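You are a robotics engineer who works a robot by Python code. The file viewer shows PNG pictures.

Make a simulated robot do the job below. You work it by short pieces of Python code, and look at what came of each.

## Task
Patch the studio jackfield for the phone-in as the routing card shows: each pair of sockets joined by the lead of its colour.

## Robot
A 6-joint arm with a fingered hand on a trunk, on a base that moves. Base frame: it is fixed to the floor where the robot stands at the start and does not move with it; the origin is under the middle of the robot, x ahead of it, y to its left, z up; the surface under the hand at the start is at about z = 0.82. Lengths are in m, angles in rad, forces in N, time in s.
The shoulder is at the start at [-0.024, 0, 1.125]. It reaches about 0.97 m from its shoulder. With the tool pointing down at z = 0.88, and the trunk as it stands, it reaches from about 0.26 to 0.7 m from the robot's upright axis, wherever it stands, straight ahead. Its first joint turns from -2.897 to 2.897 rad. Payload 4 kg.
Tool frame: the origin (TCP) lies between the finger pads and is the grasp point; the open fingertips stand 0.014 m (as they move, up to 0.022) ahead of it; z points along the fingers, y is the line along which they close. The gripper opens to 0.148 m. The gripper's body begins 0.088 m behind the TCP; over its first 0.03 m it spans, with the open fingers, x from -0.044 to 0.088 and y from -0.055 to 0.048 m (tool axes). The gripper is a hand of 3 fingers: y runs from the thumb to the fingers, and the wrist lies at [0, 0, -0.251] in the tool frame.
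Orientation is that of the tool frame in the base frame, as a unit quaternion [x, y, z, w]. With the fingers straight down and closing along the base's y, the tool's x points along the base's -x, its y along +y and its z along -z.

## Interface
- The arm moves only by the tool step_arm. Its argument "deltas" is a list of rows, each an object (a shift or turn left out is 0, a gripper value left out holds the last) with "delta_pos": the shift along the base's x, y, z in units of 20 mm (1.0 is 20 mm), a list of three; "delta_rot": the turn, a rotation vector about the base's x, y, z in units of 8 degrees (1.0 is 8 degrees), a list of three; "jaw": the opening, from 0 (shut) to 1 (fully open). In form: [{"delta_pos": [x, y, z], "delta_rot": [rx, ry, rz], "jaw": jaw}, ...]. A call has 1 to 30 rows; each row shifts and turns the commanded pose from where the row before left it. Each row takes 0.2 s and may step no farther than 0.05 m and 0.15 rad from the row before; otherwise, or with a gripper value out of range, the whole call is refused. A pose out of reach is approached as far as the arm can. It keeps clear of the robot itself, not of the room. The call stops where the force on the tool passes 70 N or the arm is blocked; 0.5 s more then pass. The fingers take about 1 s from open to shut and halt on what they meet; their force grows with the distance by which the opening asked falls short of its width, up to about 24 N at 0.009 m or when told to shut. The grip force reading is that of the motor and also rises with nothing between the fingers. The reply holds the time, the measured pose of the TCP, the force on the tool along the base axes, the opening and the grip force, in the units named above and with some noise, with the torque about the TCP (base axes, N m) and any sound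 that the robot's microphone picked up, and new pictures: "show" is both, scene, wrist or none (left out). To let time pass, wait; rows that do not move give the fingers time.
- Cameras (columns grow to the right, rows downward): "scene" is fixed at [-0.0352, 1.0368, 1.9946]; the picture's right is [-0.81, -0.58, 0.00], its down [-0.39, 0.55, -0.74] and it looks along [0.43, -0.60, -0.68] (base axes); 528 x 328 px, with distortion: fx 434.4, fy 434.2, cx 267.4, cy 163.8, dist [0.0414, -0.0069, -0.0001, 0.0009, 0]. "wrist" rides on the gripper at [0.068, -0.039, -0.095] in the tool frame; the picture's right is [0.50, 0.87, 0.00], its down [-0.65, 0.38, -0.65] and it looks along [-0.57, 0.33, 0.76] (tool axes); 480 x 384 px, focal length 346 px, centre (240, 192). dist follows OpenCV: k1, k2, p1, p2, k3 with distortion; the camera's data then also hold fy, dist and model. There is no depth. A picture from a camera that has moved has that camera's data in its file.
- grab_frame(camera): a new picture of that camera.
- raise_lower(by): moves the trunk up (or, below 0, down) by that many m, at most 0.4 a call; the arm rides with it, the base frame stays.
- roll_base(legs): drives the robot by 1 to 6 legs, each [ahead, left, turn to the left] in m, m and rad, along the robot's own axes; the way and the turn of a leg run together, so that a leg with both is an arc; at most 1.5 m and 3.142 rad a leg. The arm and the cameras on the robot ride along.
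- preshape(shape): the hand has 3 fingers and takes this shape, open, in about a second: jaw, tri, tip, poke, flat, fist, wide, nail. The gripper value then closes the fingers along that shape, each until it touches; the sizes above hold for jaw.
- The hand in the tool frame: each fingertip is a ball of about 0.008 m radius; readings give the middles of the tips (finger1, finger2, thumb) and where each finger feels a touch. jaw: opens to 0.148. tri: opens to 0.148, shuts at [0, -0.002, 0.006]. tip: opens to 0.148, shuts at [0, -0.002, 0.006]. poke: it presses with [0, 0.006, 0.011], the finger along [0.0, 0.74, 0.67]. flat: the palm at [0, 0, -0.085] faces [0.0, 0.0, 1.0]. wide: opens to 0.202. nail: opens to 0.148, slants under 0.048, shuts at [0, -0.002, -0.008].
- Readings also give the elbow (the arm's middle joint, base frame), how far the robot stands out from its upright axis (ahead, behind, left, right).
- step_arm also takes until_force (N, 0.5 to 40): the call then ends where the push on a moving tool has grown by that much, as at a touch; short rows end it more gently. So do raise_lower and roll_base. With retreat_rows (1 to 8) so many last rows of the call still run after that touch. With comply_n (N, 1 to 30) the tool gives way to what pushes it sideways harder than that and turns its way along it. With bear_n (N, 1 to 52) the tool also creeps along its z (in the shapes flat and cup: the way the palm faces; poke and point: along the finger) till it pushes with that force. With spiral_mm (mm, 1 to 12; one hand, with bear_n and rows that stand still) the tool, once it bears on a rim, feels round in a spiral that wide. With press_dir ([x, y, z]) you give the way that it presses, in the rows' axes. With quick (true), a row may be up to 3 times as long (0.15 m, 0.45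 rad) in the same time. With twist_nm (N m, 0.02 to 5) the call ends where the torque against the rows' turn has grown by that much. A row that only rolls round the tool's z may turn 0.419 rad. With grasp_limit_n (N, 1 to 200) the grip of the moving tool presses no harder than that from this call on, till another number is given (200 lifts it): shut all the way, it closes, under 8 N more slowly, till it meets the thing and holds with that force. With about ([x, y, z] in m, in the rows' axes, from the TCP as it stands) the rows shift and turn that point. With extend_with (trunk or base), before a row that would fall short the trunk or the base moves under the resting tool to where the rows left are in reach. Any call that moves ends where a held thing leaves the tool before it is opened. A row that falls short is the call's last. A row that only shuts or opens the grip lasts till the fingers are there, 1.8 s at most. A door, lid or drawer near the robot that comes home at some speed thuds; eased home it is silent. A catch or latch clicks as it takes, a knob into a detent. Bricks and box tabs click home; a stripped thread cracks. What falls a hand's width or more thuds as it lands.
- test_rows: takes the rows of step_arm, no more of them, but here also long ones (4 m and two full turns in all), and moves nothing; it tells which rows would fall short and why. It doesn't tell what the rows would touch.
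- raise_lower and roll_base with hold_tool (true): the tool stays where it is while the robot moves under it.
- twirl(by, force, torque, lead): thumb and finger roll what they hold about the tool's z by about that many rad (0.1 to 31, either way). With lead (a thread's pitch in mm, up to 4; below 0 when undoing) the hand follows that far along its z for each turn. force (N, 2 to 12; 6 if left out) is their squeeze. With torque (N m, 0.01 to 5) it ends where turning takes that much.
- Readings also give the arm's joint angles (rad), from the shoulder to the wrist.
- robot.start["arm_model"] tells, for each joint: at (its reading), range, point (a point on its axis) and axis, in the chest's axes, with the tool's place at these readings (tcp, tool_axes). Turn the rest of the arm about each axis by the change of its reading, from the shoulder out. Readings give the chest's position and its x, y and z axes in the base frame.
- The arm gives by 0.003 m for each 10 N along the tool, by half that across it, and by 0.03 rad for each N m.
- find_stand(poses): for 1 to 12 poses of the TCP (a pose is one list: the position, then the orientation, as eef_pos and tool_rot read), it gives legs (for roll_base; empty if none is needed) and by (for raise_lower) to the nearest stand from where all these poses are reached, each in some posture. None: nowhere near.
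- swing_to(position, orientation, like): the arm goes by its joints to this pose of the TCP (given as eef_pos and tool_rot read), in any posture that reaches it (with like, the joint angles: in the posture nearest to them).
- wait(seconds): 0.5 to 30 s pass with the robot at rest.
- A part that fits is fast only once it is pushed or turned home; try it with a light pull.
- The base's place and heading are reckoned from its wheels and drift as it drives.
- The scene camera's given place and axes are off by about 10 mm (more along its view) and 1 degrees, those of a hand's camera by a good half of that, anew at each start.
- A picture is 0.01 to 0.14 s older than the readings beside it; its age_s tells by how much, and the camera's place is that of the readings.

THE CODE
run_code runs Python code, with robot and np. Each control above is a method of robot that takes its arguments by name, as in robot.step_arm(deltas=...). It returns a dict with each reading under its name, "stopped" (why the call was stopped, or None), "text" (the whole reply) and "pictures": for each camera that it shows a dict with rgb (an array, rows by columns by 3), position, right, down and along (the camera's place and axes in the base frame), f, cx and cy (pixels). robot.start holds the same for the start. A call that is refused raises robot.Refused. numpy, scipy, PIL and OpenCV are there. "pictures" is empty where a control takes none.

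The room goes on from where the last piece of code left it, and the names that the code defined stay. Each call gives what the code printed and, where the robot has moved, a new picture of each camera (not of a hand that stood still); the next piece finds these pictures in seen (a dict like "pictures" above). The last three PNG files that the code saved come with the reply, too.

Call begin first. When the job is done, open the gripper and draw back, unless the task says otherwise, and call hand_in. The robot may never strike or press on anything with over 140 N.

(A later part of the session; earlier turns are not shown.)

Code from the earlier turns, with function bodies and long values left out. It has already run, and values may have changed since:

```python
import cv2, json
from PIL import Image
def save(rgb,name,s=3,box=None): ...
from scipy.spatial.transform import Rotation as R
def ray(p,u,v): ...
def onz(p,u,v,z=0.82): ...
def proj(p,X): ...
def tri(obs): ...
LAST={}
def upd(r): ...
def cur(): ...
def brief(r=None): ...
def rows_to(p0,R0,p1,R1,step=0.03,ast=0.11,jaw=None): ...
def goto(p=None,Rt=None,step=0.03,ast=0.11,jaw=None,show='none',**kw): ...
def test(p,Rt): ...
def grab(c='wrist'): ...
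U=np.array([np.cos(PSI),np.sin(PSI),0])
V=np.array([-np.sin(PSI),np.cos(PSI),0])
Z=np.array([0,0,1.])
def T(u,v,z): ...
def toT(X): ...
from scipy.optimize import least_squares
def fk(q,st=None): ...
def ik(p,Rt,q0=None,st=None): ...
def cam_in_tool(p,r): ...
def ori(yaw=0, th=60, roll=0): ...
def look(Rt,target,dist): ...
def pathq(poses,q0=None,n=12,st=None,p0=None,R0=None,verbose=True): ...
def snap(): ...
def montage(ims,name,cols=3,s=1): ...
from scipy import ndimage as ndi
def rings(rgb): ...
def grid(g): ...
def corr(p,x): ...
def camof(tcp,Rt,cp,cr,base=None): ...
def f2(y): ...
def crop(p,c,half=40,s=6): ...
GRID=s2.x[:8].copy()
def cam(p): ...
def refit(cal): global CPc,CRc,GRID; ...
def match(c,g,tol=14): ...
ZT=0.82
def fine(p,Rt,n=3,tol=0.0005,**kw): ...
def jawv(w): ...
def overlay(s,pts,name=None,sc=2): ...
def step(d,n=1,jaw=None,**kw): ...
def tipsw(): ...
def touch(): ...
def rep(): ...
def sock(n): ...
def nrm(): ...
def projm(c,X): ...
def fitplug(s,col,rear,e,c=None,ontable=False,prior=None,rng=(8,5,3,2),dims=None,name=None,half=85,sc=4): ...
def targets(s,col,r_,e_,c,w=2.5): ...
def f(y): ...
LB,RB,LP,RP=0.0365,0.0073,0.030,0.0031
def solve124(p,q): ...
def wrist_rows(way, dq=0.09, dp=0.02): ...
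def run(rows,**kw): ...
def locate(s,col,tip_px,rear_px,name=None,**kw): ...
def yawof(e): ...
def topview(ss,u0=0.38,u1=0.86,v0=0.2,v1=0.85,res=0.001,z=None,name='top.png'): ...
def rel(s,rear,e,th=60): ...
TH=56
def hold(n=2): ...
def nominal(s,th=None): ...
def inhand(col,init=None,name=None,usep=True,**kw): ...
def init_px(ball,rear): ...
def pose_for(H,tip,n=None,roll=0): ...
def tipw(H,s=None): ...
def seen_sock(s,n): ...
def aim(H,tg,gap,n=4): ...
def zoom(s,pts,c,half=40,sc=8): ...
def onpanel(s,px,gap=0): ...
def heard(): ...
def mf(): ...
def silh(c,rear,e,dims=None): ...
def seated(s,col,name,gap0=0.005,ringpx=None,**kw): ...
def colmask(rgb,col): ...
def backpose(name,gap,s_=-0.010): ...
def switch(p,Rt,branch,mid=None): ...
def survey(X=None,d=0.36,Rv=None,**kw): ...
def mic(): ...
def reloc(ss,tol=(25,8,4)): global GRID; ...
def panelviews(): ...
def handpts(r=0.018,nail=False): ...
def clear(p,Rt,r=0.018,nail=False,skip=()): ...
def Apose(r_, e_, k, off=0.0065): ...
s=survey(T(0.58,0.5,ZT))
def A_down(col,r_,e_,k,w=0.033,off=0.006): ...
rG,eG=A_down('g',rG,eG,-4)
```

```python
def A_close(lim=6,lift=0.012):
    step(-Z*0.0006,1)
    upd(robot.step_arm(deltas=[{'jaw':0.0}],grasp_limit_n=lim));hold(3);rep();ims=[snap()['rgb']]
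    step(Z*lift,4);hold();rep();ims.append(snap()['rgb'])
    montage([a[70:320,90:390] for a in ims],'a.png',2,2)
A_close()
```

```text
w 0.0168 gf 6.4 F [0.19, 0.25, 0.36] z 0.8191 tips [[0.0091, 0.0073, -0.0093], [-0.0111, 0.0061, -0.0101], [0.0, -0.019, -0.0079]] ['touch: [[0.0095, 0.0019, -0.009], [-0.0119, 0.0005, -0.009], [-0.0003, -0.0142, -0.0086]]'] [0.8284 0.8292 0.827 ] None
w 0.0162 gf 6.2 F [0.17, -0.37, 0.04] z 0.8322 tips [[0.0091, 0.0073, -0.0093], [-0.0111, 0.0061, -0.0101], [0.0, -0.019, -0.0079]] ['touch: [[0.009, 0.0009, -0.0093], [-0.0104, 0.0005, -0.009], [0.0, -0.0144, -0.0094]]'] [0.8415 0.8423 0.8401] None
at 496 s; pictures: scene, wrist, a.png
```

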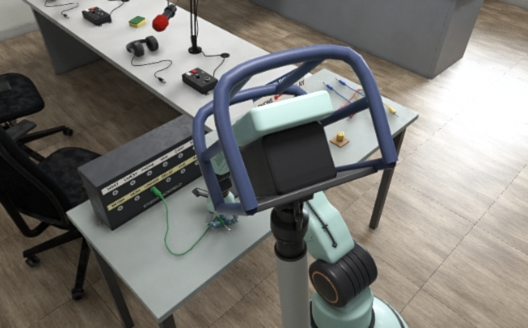

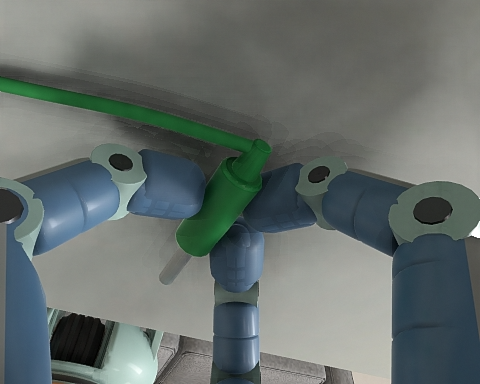

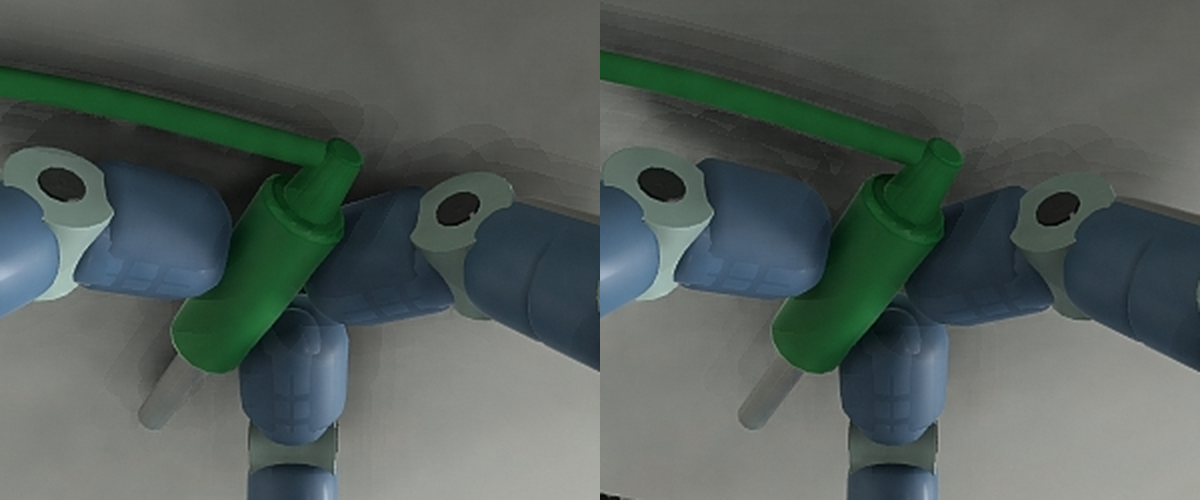

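```python
def A_pose_in_hand(r_,e_):
    p,Rt=cur();r2=Rt.inv().apply(r_-p);r2[2]=-0.008;e2=Rt.inv().apply(e_);e2[2]=0;return r2,e2/np.linalg.norm(e2)
HA=A_pose_in_hand(rG,eG);print(HA)
def A_target(HA,rear,yaw,h):
    y0=yawof(ori(0,0,0).apply(HA[1]));Rt=ori(yaw-y0,0,0);p=rear-Rt.apply(HA[0]);p[2]=ZT+h;return p,Rt
w1=A_target(HA,T(0.60,0.44,0),245,0.015);w2=A_target(HA,T(0.655,0.455,0),310,0.015)
print(pathq([w1,w2]),clear(*w1,0.02,True),clear(*w2,0.026,True))
goto(*w1,step=0.008,ast=0.07);goto(*w2,step=0.008,ast=0.07);hold();rep()
s=snap();topview([s],u0=0.5,u1=0.8,v0=0.35,v1=0.7,res=0.0005,z=ZT+0.012)
```

```text
(array([ 0.0168, -0.0061, -0.008 ]), array([-1.    ,  0.0007,  0.    ]))
[0.5984 0.4222 0.835 ] q [0.1  0.72 0.   1.65 0.02 0.63 0.32] min|q6| 0.56 margin 0.78 err 0.0000 jump 0.10
[0.6705 0.446  0.835 ] q [ 0.05  0.87  0.    1.33  0.01  0.81 -0.76] min|q6| 0.65 margin 0.94 err 0.0000 jump 0.09
(np.True_, array([ 0.0483,  0.866 ,  0.    ,  1.3298,  0.0088,  0.8133, -0.7563])) {'mic': 40, 'panel': 144, 'table': 15, 'LOGGER': 115} {'mic': 46, 'panel': 60, 'table': 15, 'LOGGER': 70}
w 0.016 gf 6.7 F [-0.01, 0.1, 0.04] z 0.8364 tips [[0.0086, 0.0073, -0.0106], [-0.0108, 0.0073, -0.0106], [0.0, -0.019, -0.0079]] ['touch: [[0.0089, 0.0003, -0.0095], [-0.01, 0.0007, -0.0086], [-0.0003, -0.0133, -0.0085]]'] [0.8471 0.8469 0.8443] None
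at 505 s; pictures: scene, wrist, top.png
```

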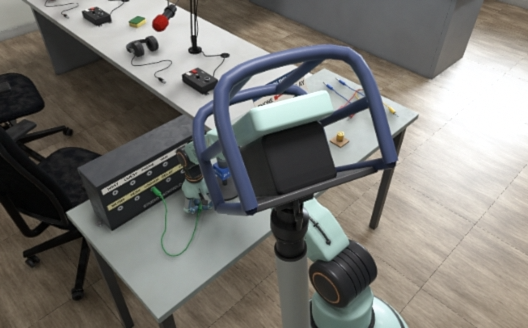

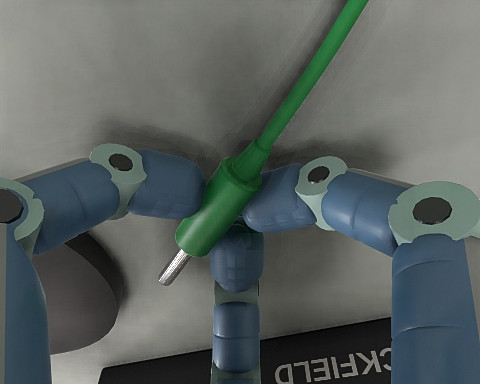

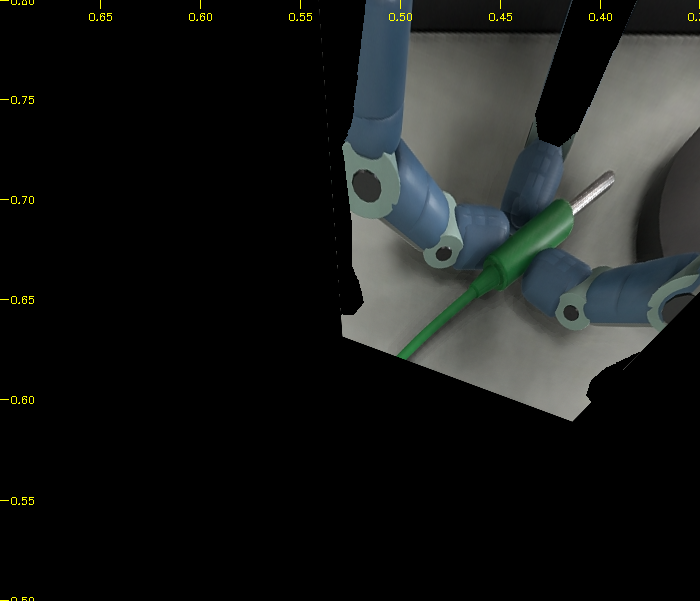

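```python
def A_release():
    step(-Z*0.022,14,until_force=1.5);print(LAST['eef_pos'],LAST['stopped'] and 'touch')
    step(Z*0.0007,1)
    step(Z*0,1,jaw=jawv(0.022),grasp_limit_n=200);step(Z*0,1,jaw=jawv(0.034));hold(3);a=snap()
    step(Z*0.03,5);hold(3);b=snap();montage([a['rgb'],b['rgb']],'a.png',2);return b
s=A_release()
step(Z*0.06,3)
s=survey(T(0.64,0.5,ZT));topview([s],v0=0.25,v1=0.75,res=0.0007)
```

```text
[0.7356, 0.3305, 0.8204] touch
at 521 s; pictures: scene, wrist, a.png, top.png
```

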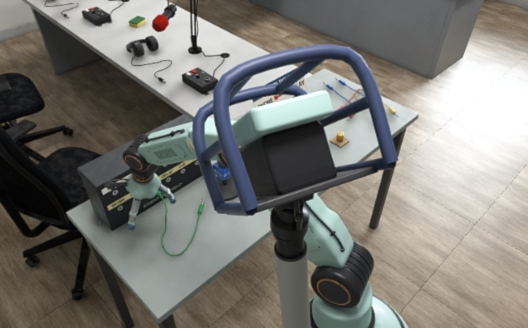

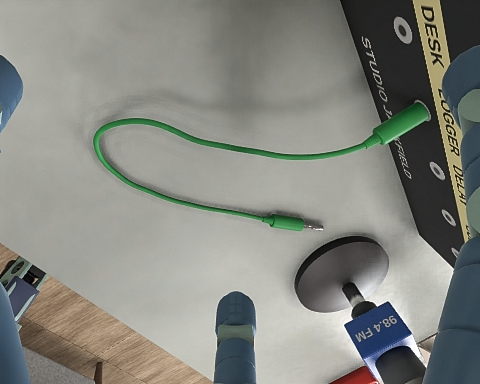

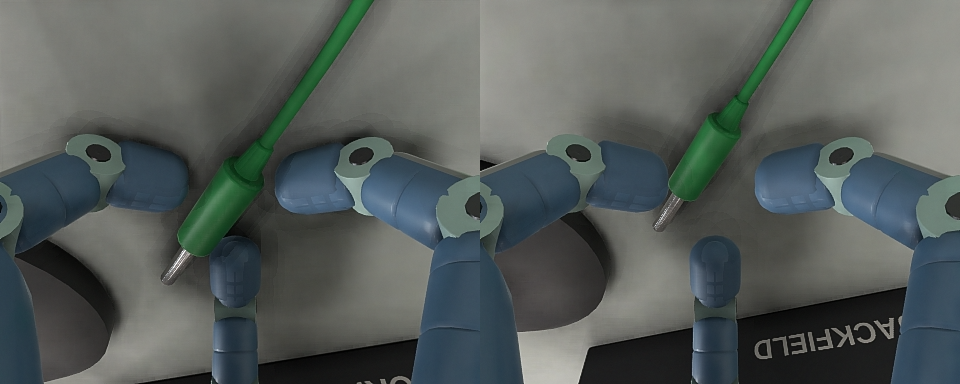

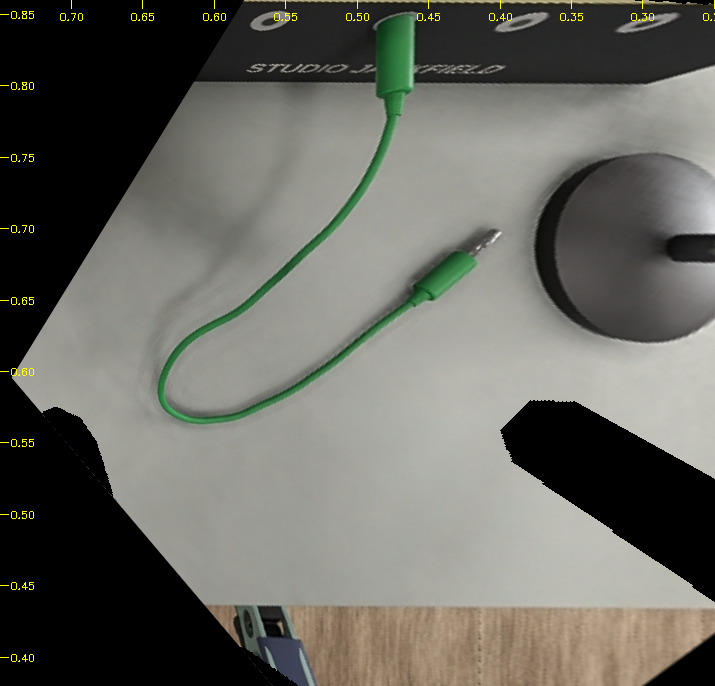

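```python
rG,eG,info=locate(s,'g',(321.5,228),(273,221),half=50,sc=5)
def Hnom(th,sp):return (ori(0,th).inv().apply(T(-sp+0.001,0,-0.0115)),ori(0,th).inv().apply(U))
for th in(50,53,56):
    for sp in(0.016,0.022):
        print(th,sp,[[clear(*pose_for(Hnom(th,sp),sock('TAPE')-nrm()*g_,roll=ro),r=0.015)['mic'] for g_ in(0.01,0.004,-0.02)] for ro in(-70,-80,-90)],clear(*pose_for(Hnom(th,sp),sock('TAPE')+nrm()*0.02,roll=-80),r=0.015)['panel'])
Rg=ori(yawof(eG),54);pinch=rG+eG*0.02
q,e=ik(pinch+Z*0.1,Rg,[0,.6,0,1.6,1.3,-.9,0]);print(q,e,clear(pinch+Z*0.01,Rg))
Hn=Hnom(54,0.02)
way=[(pinch+Z*0.01,Rg),(pinch+Z*0.04,Rg),pose_for(Hn,T(0.77,0.44,0.93),roll=-20),pose_for(Hn,T(0.785,0.41,0.975),roll=-80),pose_for(Hn,sock('TAPE')-nrm()*0.006,roll=-80)]
print(pathq(way,q0=q,p0=pinch+Z*0.1,R0=Rg));print([clear(*w) for w in way])
```

```text
rear [0.6555 0.4574 0.8273] yaw -49.3 len 0.0636 58 0.69
50 0.016 [[-1, 1, 14], [5, 7, 19], [2, 4, 14]] 8
50 0.022 [[1, 3, 18], [7, 10, 22], [4, 7, 17]] 2
53 0.016 [[-3, -1, 12], [3, 5, 17], [1, 3, 12]] 9
53 0.022 [[-1, 1, 16], [5, 7, 20], [3, 5, 14]] 3
56 0.016 [[-5, -4, 10], [1, 3, 15], [0, 2, 9]] 9
56 0.022 [[-4, -1, 13], [3, 5, 18], [2, 4, 12]] 3
[-0.2451  0.6646  0.      1.851   1.4979 -0.8347  0.4154] 4.7962648128551214e-11 {'mic': 50, 'panel': 85, 'table': -3, 'LOGGER': 38}
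[0.6686 0.4423 0.8373] q [-0.24  0.87  0.    1.79  1.37 -0.85  0.6 ] min|q6| 0.84 margin 0.72 err 0.0000 jump 0.02
[0.6686 0.4423 0.8673] q [-0.24  0.8   0.    1.81  1.41 -0.84  0.55] min|q6| 0.84 margin 0.75 err 0.0000 jump 0.01
[0.7225 0.4444 0.9408] q [-0.04  0.61  0.    1.96  0.46 -0.58  0.39] min|q6| 0.58 margin 0.60 err 0.0000 jump 0.09
[0.7376 0.4218 0.977 ] q [-0.19  0.82  0.    1.83  0.87 -1.24 -0.68] min|q6| 0.62 margin 0.61 err 0.0000 jump 0.14
[0.7482 0.355  0.9766] q [-0.05  0.82  0.    1.82  0.74 -1.19 -0.64] min|q6| 1.19 margin 0.74 err 0.0000 jump 0.01
(np.True_, array([-0.0519,  0.8215,  0.    ,  1.8151,  0.7379, -1.1884, -0.6357]))
[{'mic': 50, 'panel': 85, 'table': -3, 'LOGGER': 38}, {'mic': 58, 'panel': 85, 'table': 27, 'LOGGER': 57}, {'mic': 57, 'panel': 56, 'table': 92, 'LOGGER': 68}, {'mic': 64, 'panel': 40, 'table': 69, 'LOGGER': 40}, {'mic': 4, 'panel': 29, 'table': 68, 'LOGGER': 60}]
at 521 s; pictures: none, as the robot has not moved
```

```python
def B_down(col,r_,e_,sp=0.016,w=0.031):
    Rg=ori(yawof(e_),TH);pinch=r_+e_*sp
    step(Z*0,1,jaw=jawv(w))
    goto(pinch+Z*0.07,Rg);goto(pinch+Z*0.028,Rg,step=0.01,until_force=4)
    s=snap();r_,e_,info=fitplug(s,col,r_,e_,ontable=True);print(toT(r_),yawof(e_),info['n'],info['rms'])
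    Rg=ori(yawof(e_),TH);pinch=r_+e_*sp
    fine(pinch+Z*0.02,Rg)
    step(-Z*0.011,11,until_force=2.0);rep();s=snap()
    montage([info['im'],cv2.resize(s['rgb'][:,48:432],(680,680))],'a.png',2,0.8)
    return r_,e_
TH=54
goto(T(0.62,0.52,1.03),ori(0,20))
upd(robot.preshape(shape='tri'));step(Z*0,1,jaw=jawv(0.031))
switch(T(0.65,0.48,1.0),ori(-25,64),-1)
rG,eG=B_down('g',rG,eG,0.020)
```

```text
switch to [-0.25  0.45  0.    2.19  0.86 -0.87  0.71] 16 every row is in reach
[-0.251, 0.45, 0.0, 2.189, 0.857, -0.873, 0.71]
[0.6553 0.4561 0.8273] -49.64652493577353 53 0.58
w 0.0302 gf 0.0 F [0.4, -0.2, 2.0] z 0.8424 tips [[0.0197, 0.0118, 0.0055], [-0.0193, 0.0122, 0.006], [0.0001, -0.0227, 0.0056]] ['touch: [-, -, [-0.0054, -0.025, 0.0152]]'] [0.8577 0.8302 0.8301] stopped in row 8: the force on the tool changed by as much as was asked; the commanded pose now lies on the row's line, as far along as the tool got
at 537 s; pictures: scene, wrist, a.png
```

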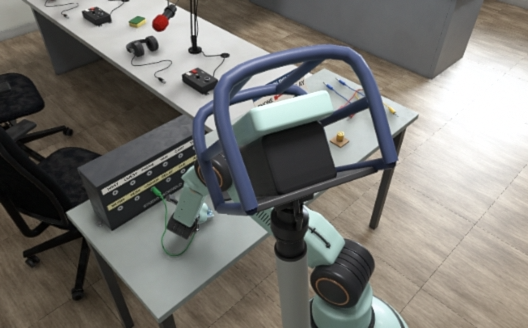

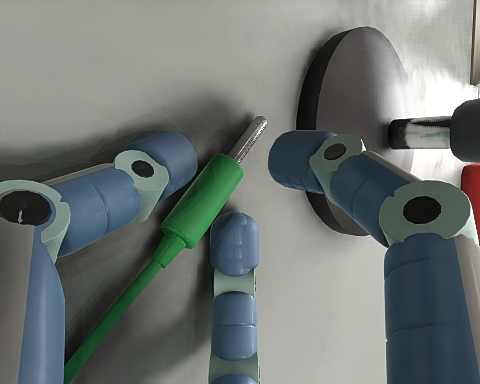

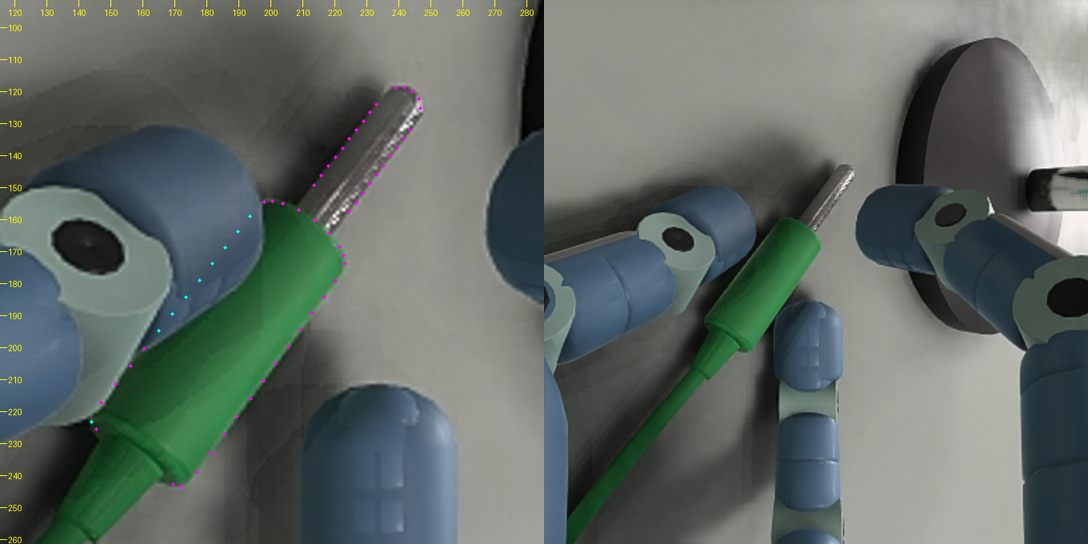

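```python
def B_close(col,r_,e_,wf=0.0128):
    for w,dz in ((0.027,0.003),(0.0235,0.003),(0.020,0.002),(0.0166,0.0015)):
        step(-Z*dz,2,jaw=jawv(w));hold()
    rep()
    p,Rt=cur();H=(Rt.inv().apply(r_-p),Rt.inv().apply(e_))
    step(Z*0.006,3);step(Z*0,1,jaw=jawv(wf));step(Z*0.008,4);hold();rep()
    H,im,s=inhand(col,H,rng=(6,4,3,2),name='a.png');return H
H=B_close('g',rG,eG)
```

```text
w 0.019 gf 6.6 F [2.25, 0.62, 11.23] z 0.8355 tips [[0.0061, 0.0039, 0.0012], [-0.012, 0.0089, 0.0052], [0.0, -0.0134, 0.0042]] ['touch: [[0.0026, 0.0026, 0.009], [-0.0101, 0.0049, 0.0054], [-0.0032, -0.0111, 0.0094]]'] [0.8407 0.8275 0.8277] None
w 0.017 gf 5.0 F [0.16, 0.29, -0.2] z 0.8487 tips [[0.0097, 0.0049, 0.0031], [-0.014, 0.0071, 0.0051], [0.0002, -0.016, 0.0055]] ['touch: [-, [-0.011, 0.002, 0.0051], [-0.003, -0.0097, 0.0065]]'] [0.8557 0.8387 0.8392] None
tips(s,lat,up) [[29.4, -1.0, 21.4], [18.1, -15.3, 7.0], [15.8, 11.8, 7.0]] pitch 11.5 yaw -6.8 tip [ 0.0491 -0.005  -0.0068] n 20 0.91 gf 5.3 w 0.017
at 548 s; pictures: scene, wrist, a.png
```

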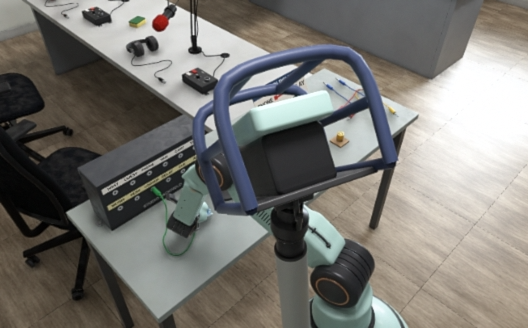

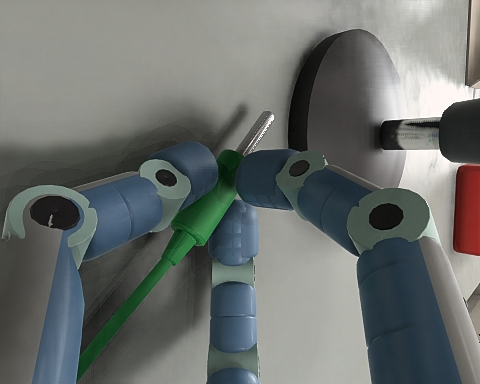

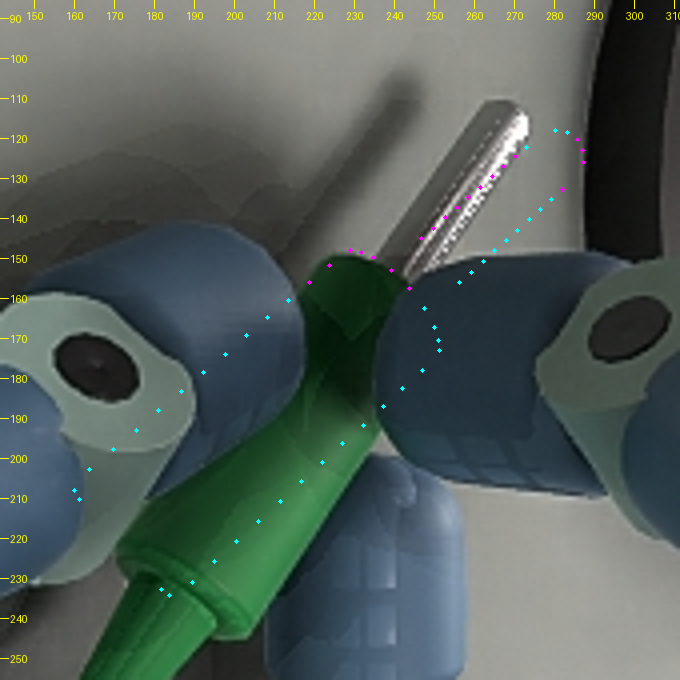

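```python
H=init_px((266.5,117),(187.5,234))
H,im,s=inhand('g',H,rng=(3,2));ims=[im]
p0,R0=cur()
goto(p0+Z*0.025,None,step=0.004);hold();H,im,s=inhand('g',H,rng=(4,3,2));ims.append(im)
if LAST['grip_force']>1.5:
    goto(*pose_for(H,T(0.765,0.43,0.885),n=R.from_euler('z',-20,degrees=True).apply(U),roll=-5),step=0.004,ast=0.035);hold();H,im,s=inhand('g',H,rng=(4,3,2));ims.append(im)
montage(ims,'a.png',3,0.7)
```

```text
len 0.06497484930304291
tips(s,lat,up) [[27.0, 1.6, 18.2], [17.1, -12.7, 1.4], [18.3, 14.4, 1.4]] pitch -0.7 yaw 0.9 tip [ 0.0482  0.0011 -0.0117] n 38 0.41 gf 5.1 w 0.017
tips(s,lat,up) [[27.4, 0.0, 17.7], [17.8, -13.1, 1.8], [18.4, 13.9, 1.8]] pitch 0.8 yaw 1.3 tip [ 0.0482  0.0015 -0.0102] n 39 0.33 gf 5.1 w 0.017
tips(s,lat,up) [[27.7, -0.2, 17.3], [17.8, -13.3, 1.6], [18.3, 13.7, 1.6]] pitch 1.9 yaw 0.8 tip [ 0.0483  0.0012 -0.0091] n 36 0.33 gf 4.7 w 0.017
at 555 s; pictures: scene, wrist, a.png
```

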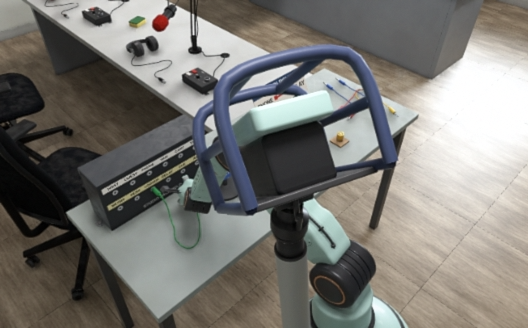

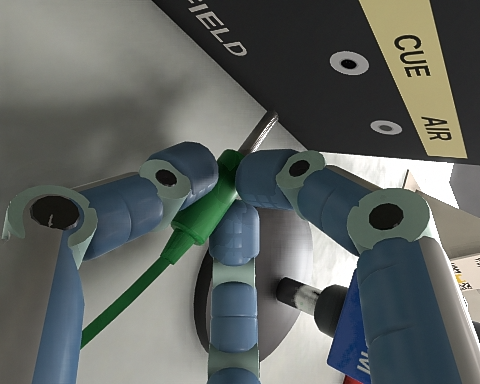

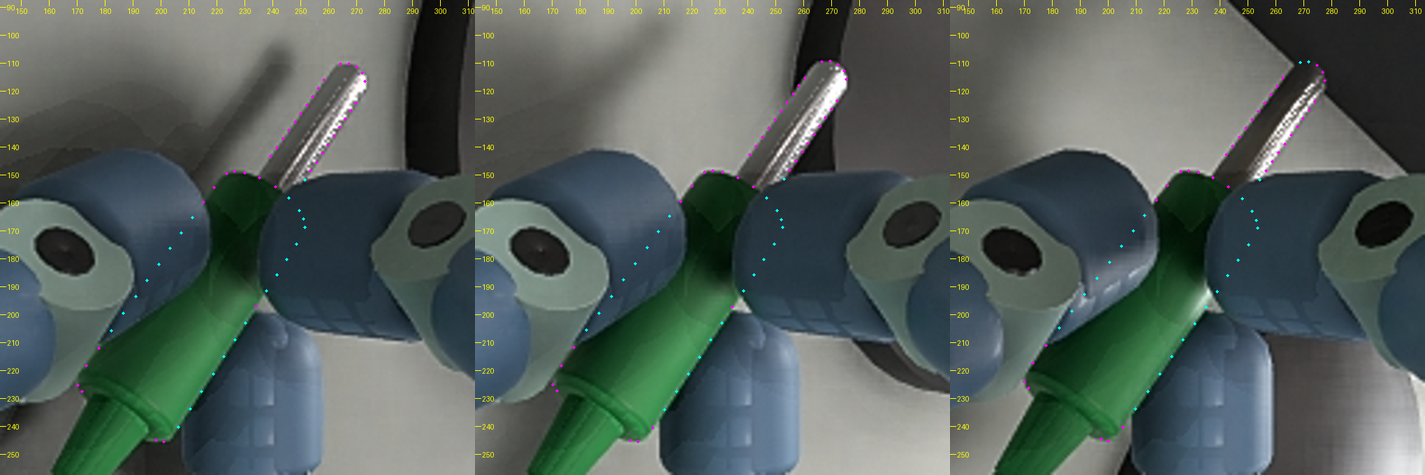

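```python
ims=[]
for tp,yw,ro in((T(0.775,0.42,0.935),-8,-35),(T(0.785,0.395,0.975),0,-80)):
    w=pose_for(H,tp,n=R.from_euler('z',yw,degrees=True).apply(nrm()),roll=ro);print(clear(*w,r=0.016))
    goto(*w,step=0.004,ast=0.035);hold();H,im,s=inhand('g',H,rng=(4,3,2));ims.append(im)
    if LAST['grip_force']<1.5:break
montage(ims,'a.png',2,0.8);print(match(s,GRID))
```

```text
{'mic': 60, 'panel': 49, 'table': 91, 'LOGGER': 69}
tips(s,lat,up) [[28.3, 0.3, 16.6], [17.5, -12.7, 1.2], [18.5, 14.1, 1.2]] pitch 3.3 yaw 0.8 tip [ 0.048   0.0012 -0.0075] n 40 0.43 gf 5.1 w 0.017
{'mic': 51, 'panel': 41, 'table': 67, 'LOGGER': 35}
tips(s,lat,up) [[27.3, 0.8, 17.7], [17.0, -12.2, 2.1], [18.0, 14.6, 2.1]] pitch 1.6 yaw 0.8 tip [ 0.0485  0.0006 -0.0097] n 43 0.58 gf 5.0 w 0.017
[(4, array([310.5913,  81.1169]), array([1.6557, 0.7945])), (5, array([226.7994, 108.1367]), array([0.2211, 1.1379]))]
at 565 s; pictures: scene, wrist, a.png
```

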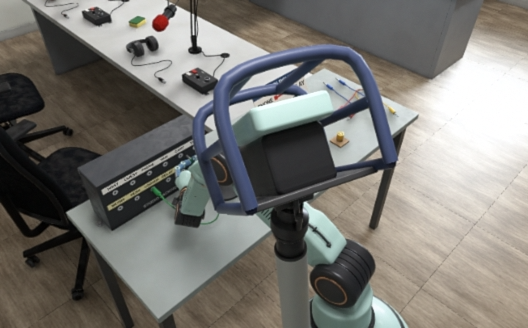

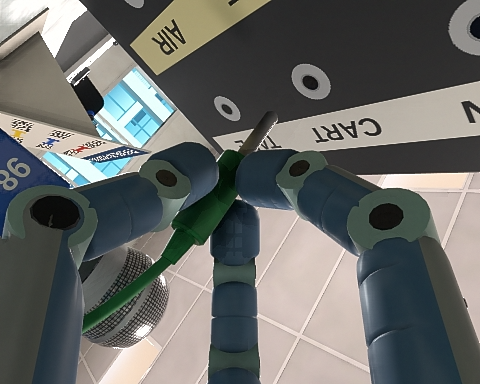

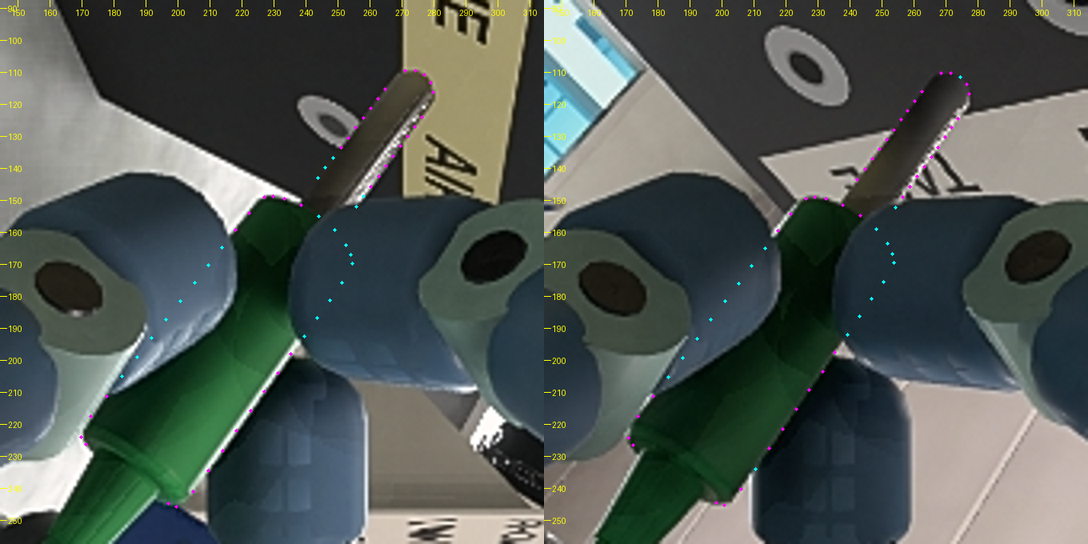

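```python
def fitring(s,name,X0=None,Rr=0.00875):
    c=cam(s);X=sock(name) if X0 is None else X0;a=np.cross(Z,nrm());g=cv2.GaussianBlur(s['rgb'].astype(np.float32).min(2),(0,0),0.6)
    an=np.radians(np.arange(0,360,7.5));D=np.cos(an)[:,None]*a+np.sin(an)[:,None]*Z
    samp=lambda A,uv:ndi.map_coordinates(A,[uv[...,1],uv[...,0]],order=1,mode='nearest')
    y=np.zeros(3)
    P=lambda y:projm(c,X+(y[0]*a+y[1]*Z)*1e-3+D*(Rr+y[2]*1e-3))
    for w in(7,4,2):
        uv=P(y);n=P(y+[0,0,.1])-uv;t_=np.roll(uv,-1,0)-np.roll(uv,1,0);nn=np.c_[t_[:,1],-t_[:,0]];nn*=np.sign((nn*n).sum(1))[:,None];n=nn/np.linalg.norm(nn,axis=1)[:,None]
        t=np.arange(-w,w+.01,.2);Q=uv[:,None]+t[None,:,None]*n[:,None]
        sc=(samp(g,Q-.8*n[:,None])-samp(g,Q+.8*n[:,None]))*(samp(g,Q+2*n[:,None])<65);j=sc.argmax(1);i=np.arange(len(j));tg=Q[i,j]
        ok=(sc[i,j]>max(8,0.4*np.percentile(sc[i,j],75)))&(j>0)&(j<len(t)-1)
        so=least_squares(lambda y:np.r_[((P(y)-tg)*n).sum(1)[ok],y[2]/0.1],y,loss='cauchy',f_scale=0.5);y=so.x
    return X+(y[0]*a+y[1]*Z)*1e-3,int(ok.sum()),float(np.median(np.abs(so.fun[:-1]))),P(y)
def check(col,H,name,rng=(4,3,2)):
    H,im,s=inhand(col,H,rng=rng);X,n,rm,uv=fitring(s,name);t,e=tipw(H,s)
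    print('ring',toT(X-sock(name)),n,round(rm,2),'tip-ring',toT(t-X),'dir',toT(e-nrm()),'F',mf())
    cc=proj(cam(s),t);z=zoom(s,[X,t,t+e*((X-t)@nrm())],cc,42,8);x0,y0=int(cc[0]-42),int(cc[1]-42)
    for p_ in uv[::2]:cv2.circle(z,(int((p_[0]-x0+.5)*8),int((p_[1]-y0+.5)*8)),2,(0,255,0),-1)
    montage([im,z],'a.png',2,0.8)
    return H,X,t,s
ROLL=-81
w=pose_for(H,sock('TAPE')-nrm()*0.008+V*0.015,roll=ROLL);goto(*w,step=0.004,ast=0.035,until_force=2.5)
w=pose_for(H,sock('TAPE')-nrm()*0.008,roll=ROLL);print(clear(*w,r=0.016));goto(*w,step=0.002,ast=0.035,until_force=2);hold()
H,X,t,s=check('g',H,'TAPE')
```

```text
{'mic': 5, 'panel': 33, 'table': 64, 'LOGGER': 59}
tips(s,lat,up) [[26.7, 0.9, 18.2], [16.8, -12.1, 2.3], [17.7, 14.7, 2.3]] pitch 0.5 yaw 0.4 tip [ 0.0488  0.0001 -0.0109] n 42 0.51 gf 5.5 w 0.017
ring [-0.     -0.0002  0.0005] 44 0.03 tip-ring [-0.0054 -0.0007  0.0002] dir [-0.0003 -0.0171  0.003 ] F [ 0.0424  0.1694 -0.13  ]
at 570 s; pictures: scene, wrist, a.png
```

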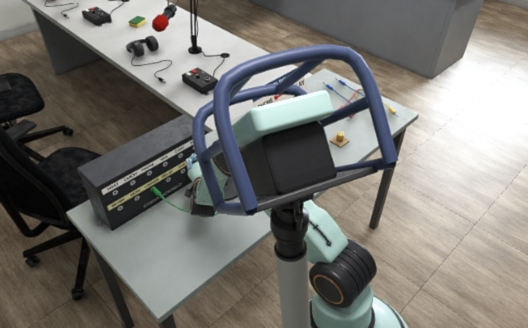

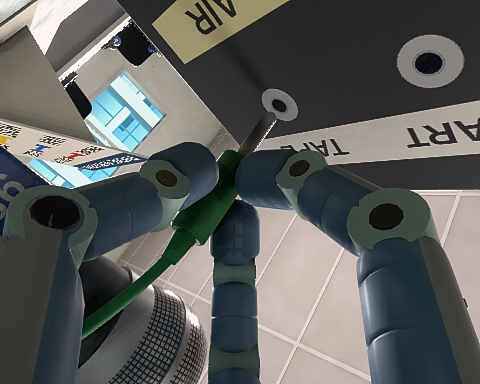

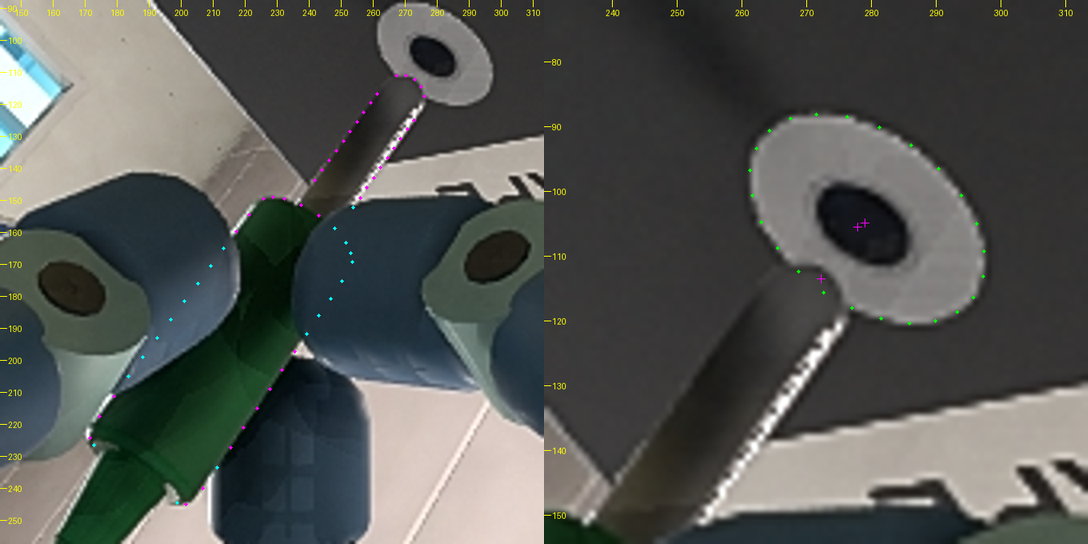

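```python
def enter(H,X,t,first=0.005):
    d=X-t;d=d+nrm()*first
    lat=d-(d@nrm())*nrm()
    step(lat+nrm()*0.001,1)
    step(nrm()*(d@nrm()-0.001),int((d@nrm())/0.001),until_force=2.0);st=LAST['stopped'];hold()
    s=snap();dep=(tipw(H,s)[0]-X);print('depth',toT(dep),mf(),'gf',LAST['grip_force'],'TOUCH' if st else '');ims=[crop(s,(245,150),70,4)]
    if not st:
        for i in range(3):
            rem=0.0185-(tipw(H)[0]-X)@nrm()
            if rem<0.001:break
            step(nrm()*min(rem,0.007),7,until_force=3.5);st=LAST['stopped'];hold()
            s=snap();dep=(tipw(H,s)[0]-X);print('depth',toT(dep),mf(),'gf',LAST['grip_force'],'TOUCH' if st else '');ims.append(crop(s,(245,150),70,4))
            if st:break
    montage(ims,'a.png',4,0.8)
enter(H,X,t)
```

```text
depth [ 0.0061 -0.0004 -0.0002] [-0.3413  0.5205 -0.22  ] gf 5.6 
depth [ 0.0108 -0.0012  0.0007] [-2.7157  0.7693 -0.83  ] gf 12.5 
depth [ 0.0165 -0.0011  0.0001] [-2.8537  0.746  -0.1   ] gf 10.9 
depth [ 0.0188 -0.0006 -0.0005] [-2.3847  1.393   0.24  ] gf 10.5 TOUCH
at 583 s; pictures: scene, wrist, a.png
```

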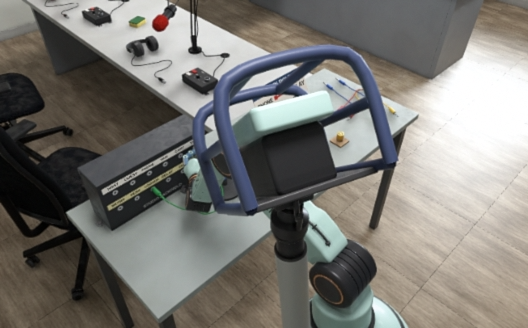

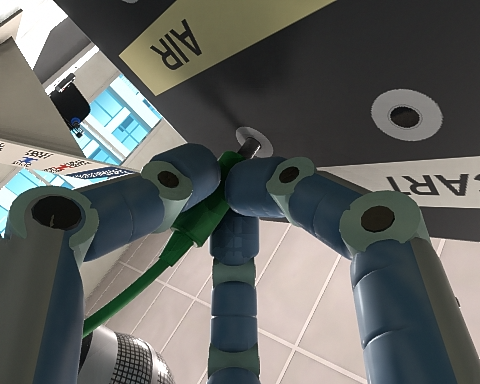

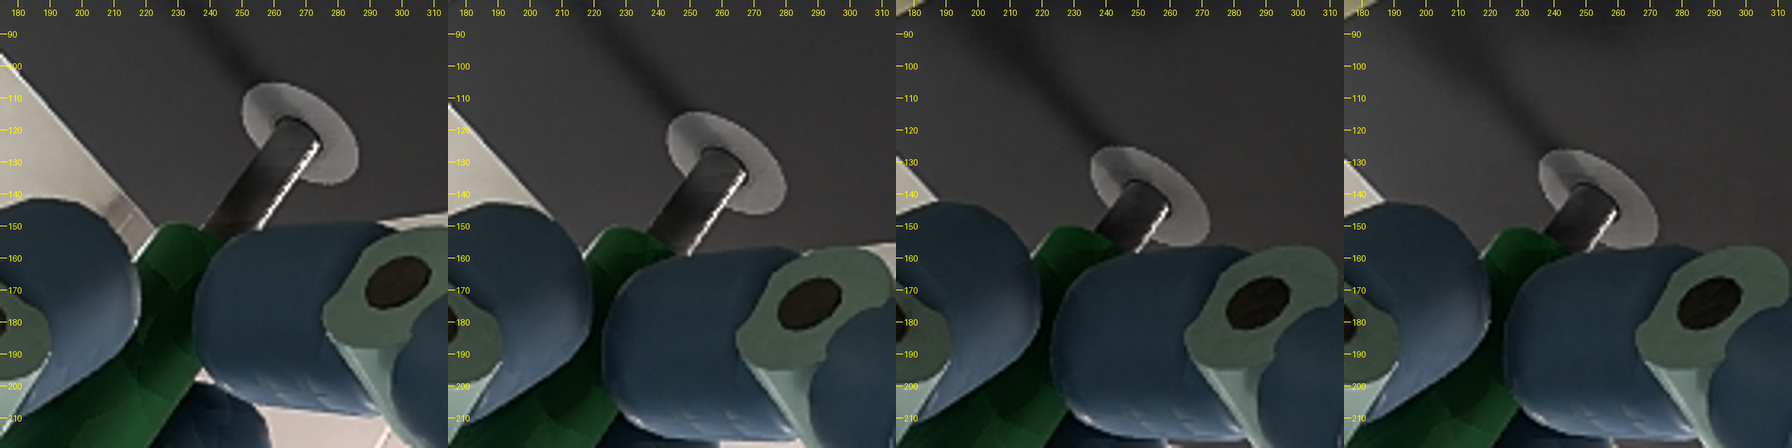

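```python
def backpose(name,gap,s_=-0.010,beta=2,roll=0,X=None):
    R9=R.from_rotvec(nrm()*np.radians(roll))*ori(np.degrees(GRID[3]),90-beta);ctr=(sock(name) if X is None else X)-nrm()*(gap+LB-s_);return ctr-R9.apply([0,0,0.006]),R9
for beta in(30,36,42,48,55):
    print(beta,[[clear(*backpose('TAPE',0.011,-0.011,beta,ro),r=r)['mic'] for r in(0.017,0.009)] for ro in(-70,-81,-92)],clear(*backpose('TAPE',0.0,-0.005,beta,-81),r=0.009))
```

```text
30 [[-18, -14], [-10, -8], [-12, -7]] {'mic': -1, 'panel': 28, 'table': 64, 'LOGGER': 74}
36 [[-13, -9], [-6, -2], [-9, -5]] {'mic': 4, 'panel': 27, 'table': 65, 'LOGGER': 62}
42 [[-8, -4], [-2, 2], [-6, -2]] {'mic': 9, 'panel': 26, 'table': 66, 'LOGGER': 52}
48 [[-4, 0], [0, 5], [-4, 1]] {'mic': 12, 'panel': 23, 'table': 67, 'LOGGER': 42}
55 [[1, 5], [3, 7], [-2, 4]] {'mic': 17, 'panel': 19, 'table': 67, 'LOGGER': 34}
at 583 s; pictures: none, as the robot has not moved
```

```python
pT,R9=backpose('TAPE',0.0115,0.015,36,ROLL,X);pT=pT+R9.apply([.866,.5,0])*0.002
print(clear(pT,R9,0.021),clear(pT+nrm()*0.013,R9,0.015),toT(pT-cur()[0]))
step(Z*0,1,jaw=jawv(0.027));hold()
goto(pT,R9,step=0.002,ast=0.03,until_force=2);fine(pT,R9,until_force=2)
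ims=[crop(snap(),(240,160),75,4)]
upd(robot.step_arm(deltas=[{'jaw':0.0}],grasp_limit_n=16));hold(3);rep()
def wrench(X):
    F=np.array(LAST.get('mean force',LAST['force']));M=np.array(LAST['wrist_torque'])+np.cross(cur()[0]-X,F);return toT(F),toT(M)
def push(X,nmax=14,fmax=20,dx=0.0015,gain=0.00025,maxd=0.0175):
    p0=cur()[0]
    for i in range(nmax):
        F,M=wrench(X);lat=np.clip(F[1:],-4,4)*gain;lat=lat[0]*V+lat[1]*Z
        r=upd(robot.step_arm(deltas=[{'delta_pos':list((nrm()*dx+lat)/2/0.02)}]*2+[{}]*3));F,M=wrench(X)
        print(toT(cur()[0]-p0),F.round(1),M.round(2),LAST['grip_force'],heard(),r['stopped'] or '')
        if heard():return True
        if F[0]<-fmax or r['stopped'] or (cur()[0]-p0)@nrm()>maxd:return False
print(wrench(X));push(X,7,15)
ims.append(crop(snap(),(240,160),75,4));montage(ims,'a.png',2)
```

```text
{'mic': 7, 'panel': 10, 'table': 66, 'LOGGER': 56} {'mic': 15, 'panel': 1, 'table': 66, 'LOGGER': 50} [-0.007  -0.0066 -0.    ]
w 0.013 gf 16.5 F [1.5, 2.26, 0.44] z 0.9753 tips [[0.013, 0.0078, 0.0062], [-0.0111, 0.0062, 0.0062], [-0.0003, -0.0144, 0.0052]] ['touch: [[0.0116, 0.0062, 0.0135], [-0.0066, 0.0035, 0.0037], [0.0008, -0.008, 0.0035]]'] [0.9769 0.9847 0.9617] None
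(array([1.1035, 2.4779, 0.44  ]), array([0.0352, 0.0011, 0.1848]))
[ 0.0001 -0.0001  0.0001] [-1.4  4.5  0.6] [-0.   -0.06  0.14] 15.7 [] 
[ 0.0007 -0.0003  0.001 ] [-4.4  2.3  0.3] [0.01 0.01 0.19] 16.0 [] 
[ 0.0009 -0.      0.0011] [-6.3  0.9  0.1] [ 0.   -0.03  0.23] 15.5 [] 
[0.0015 0.0012 0.0018] [-10.5   0.3   0. ] [ 0.01 -0.02  0.29] 16.3 [] 
[0.002  0.0015 0.002 ] [-13.6   1.6   0. ] [-0.   -0.02  0.3 ] 16.0 [] 
[0.0032 0.0011 0.0016] [-14.8   1.9  -0.2] [-0.01 -0.05  0.27] 15.9 [] 
[0.0033 0.0012 0.0017] [-15.6   1.9  -0. ] [-0.01 -0.1   0.25] 15.9 []
at 599 s; pictures: scene, wrist, a.png
```

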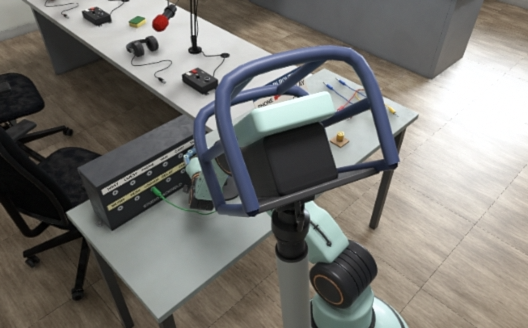

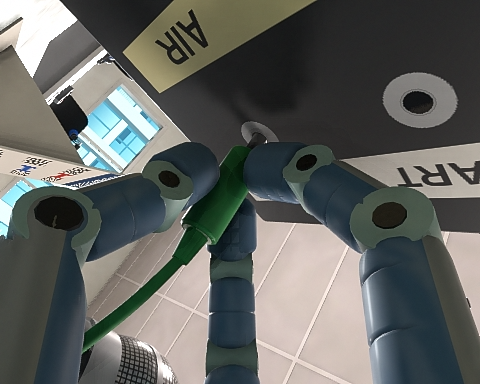

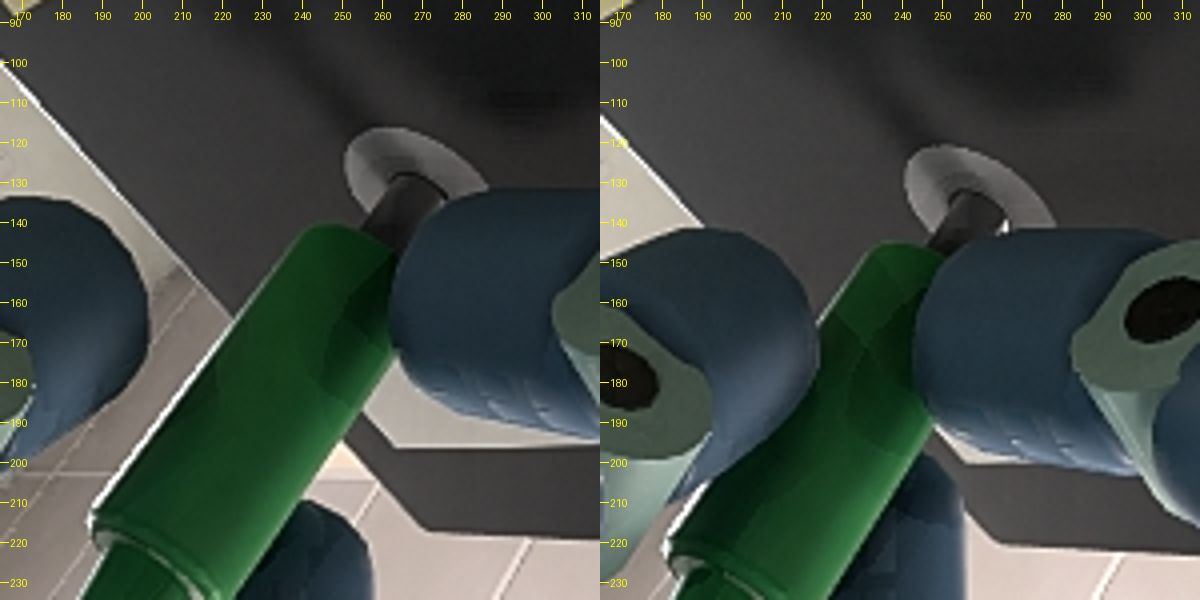

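```python
def push(X,nmax=14,fmax=20,dx=0.0015,gain=0.0003,maxd=0.0175,fhold=13):
    p0=cur()[0];Xm=X+nrm()*0.01
    for i in range(nmax):
        F,M=wrench(Xm);L=abs((cur()[0]-Xm)@nrm());lat=np.clip(np.array([-M[2],M[1]])/L,-4,4)*gain;lat=lat[0]*V+lat[1]*Z
        d=dx if (-F[0]<fhold or np.hypot(M[1],M[2])<0.07) else 0
        r=upd(robot.step_arm(deltas=[{'delta_pos':list((nrm()*d+lat)/2/0.02)}]*2+[{}]*3));F,M=wrench(Xm)
        print(toT(cur()[0]-p0),F.round(1),M.round(2),LAST['grip_force'],heard(),r['stopped'] or '')
        if heard():return True
        if F[0]<-fmax or r['stopped'] or (cur()[0]-p0)@nrm()>maxd or np.hypot(F[1],F[2])>12:return False
ok=push(X,10,20,maxd=0.012);rep()
Image.fromarray(crop(snap(),(240,160),75,4)).save('a.png')
```

```text
[ 0.0002  0.     -0.0003] [-17.4   2.6   1.3] [-0.01 -0.01  0.3 ] 16.0 [] 
[ 0.0016 -0.0005  0.    ] [-15.9   4.6   1.3] [ 0.02 -0.01  0.23] 16.4 [] 
[ 0.0016 -0.0006  0.    ] [-16.3   4.3   1.3] [ 0.01 -0.03  0.22] 16.0 [] 
[ 0.0018 -0.0009  0.    ] [-15.4   6.5   1.8] [ 0.01 -0.09  0.16] 15.7 [] 
[ 0.0048 -0.0011 -0.0005] [-9.2  8.7  1.2] [-0.03 -0.03  0.11] 15.9 [] 
[ 0.0048 -0.0012 -0.0005] [-8.9  9.6  1.1] [ 0.01 -0.04  0.12] 15.7 [] 
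[ 0.0072 -0.0015 -0.0006] [-8.7 12.4  1.9] [ 0.03 -0.    0.06] 15.5 [] 
w 0.0143 gf 15.5 F [-6.55, 13.65, 1.89] z 0.9764 tips [[0.013, 0.0068, 0.0047], [-0.0116, 0.0065, 0.0058], [0.0, -0.014, 0.0049]] ['touch: [[0.0099, 0.0057, 0.0148], [-0.0079, 0.0035, 0.0043], [-0.0006, -0.0093, 0.0046]]'] [0.9773 0.9863 0.9631] None
at 607 s; pictures: scene, wrist, a.png
```

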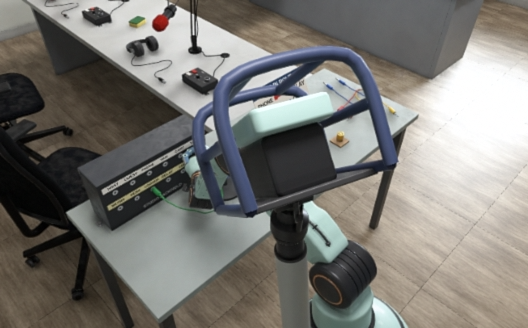

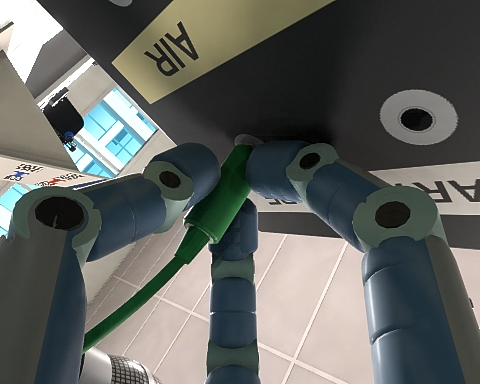

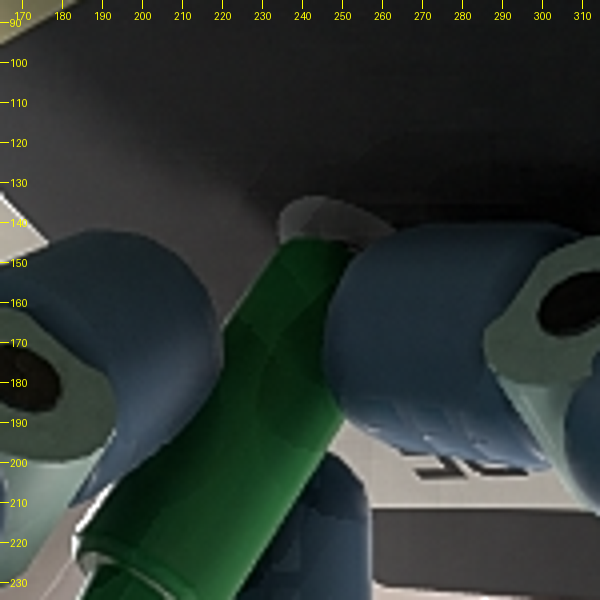

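```python
ok=None;p0=cur()[0]
for i in range(6):
    r=upd(robot.step_arm(deltas=[{'delta_pos':list((nrm()*0.0015+V*0.0002)/2/0.02)}]*2+[{}]*3));F,M=wrench(X+nrm()*0.01)
    print(toT(cur()[0]-p0),F.round(1),M.round(2),LAST['grip_force'],heard(),r['stopped'] or '',touch())
    if heard() or F[0]<-18 or r['stopped']:break
ims=[crop(snap(),(240,160),75,4)]
step(-nrm()*0.003+V*0.003,3,jaw=jawv(0.03),grasp_limit_n=200);hold();rep()
s=snap();ims.append(crop(s,(240,160),75,4));montage(ims,'a.png',2)
```

```text
[0.0006 0.     0.0013] [-9.4 12.1  1.3] [-0.02 -0.06  0.07] 16.3 []  ['touch: [[0.0106, 0.0058, 0.0149], [-0.0069, 0.0029, 0.0034], [-0.0004, -0.0093, 0.004]]']
[ 0.0027  0.0004 -0.0014] [-10.1  11.4   1.4] [ 0.05 -0.05  0.12] 16.3 ['heard: snap']  ['touch: [[0.0115, 0.0058, 0.0138], [-0.0076, 0.0026, 0.0037], [0.0003, -0.0088, 0.0036]]']
w 0.0297 gf 0.1 F [-6.52, -0.82, -0.61] z 0.9762 tips [[0.0191, 0.0109, 0.0048], [-0.0206, 0.0107, 0.0061], [0.0003, -0.0228, 0.0052]] ['touch: [[0.0232, 0.0125, 0.0091], -, -]'] [0.9784 0.9934 0.9547] None
at 612 s; pictures: scene, wrist, a.png
```

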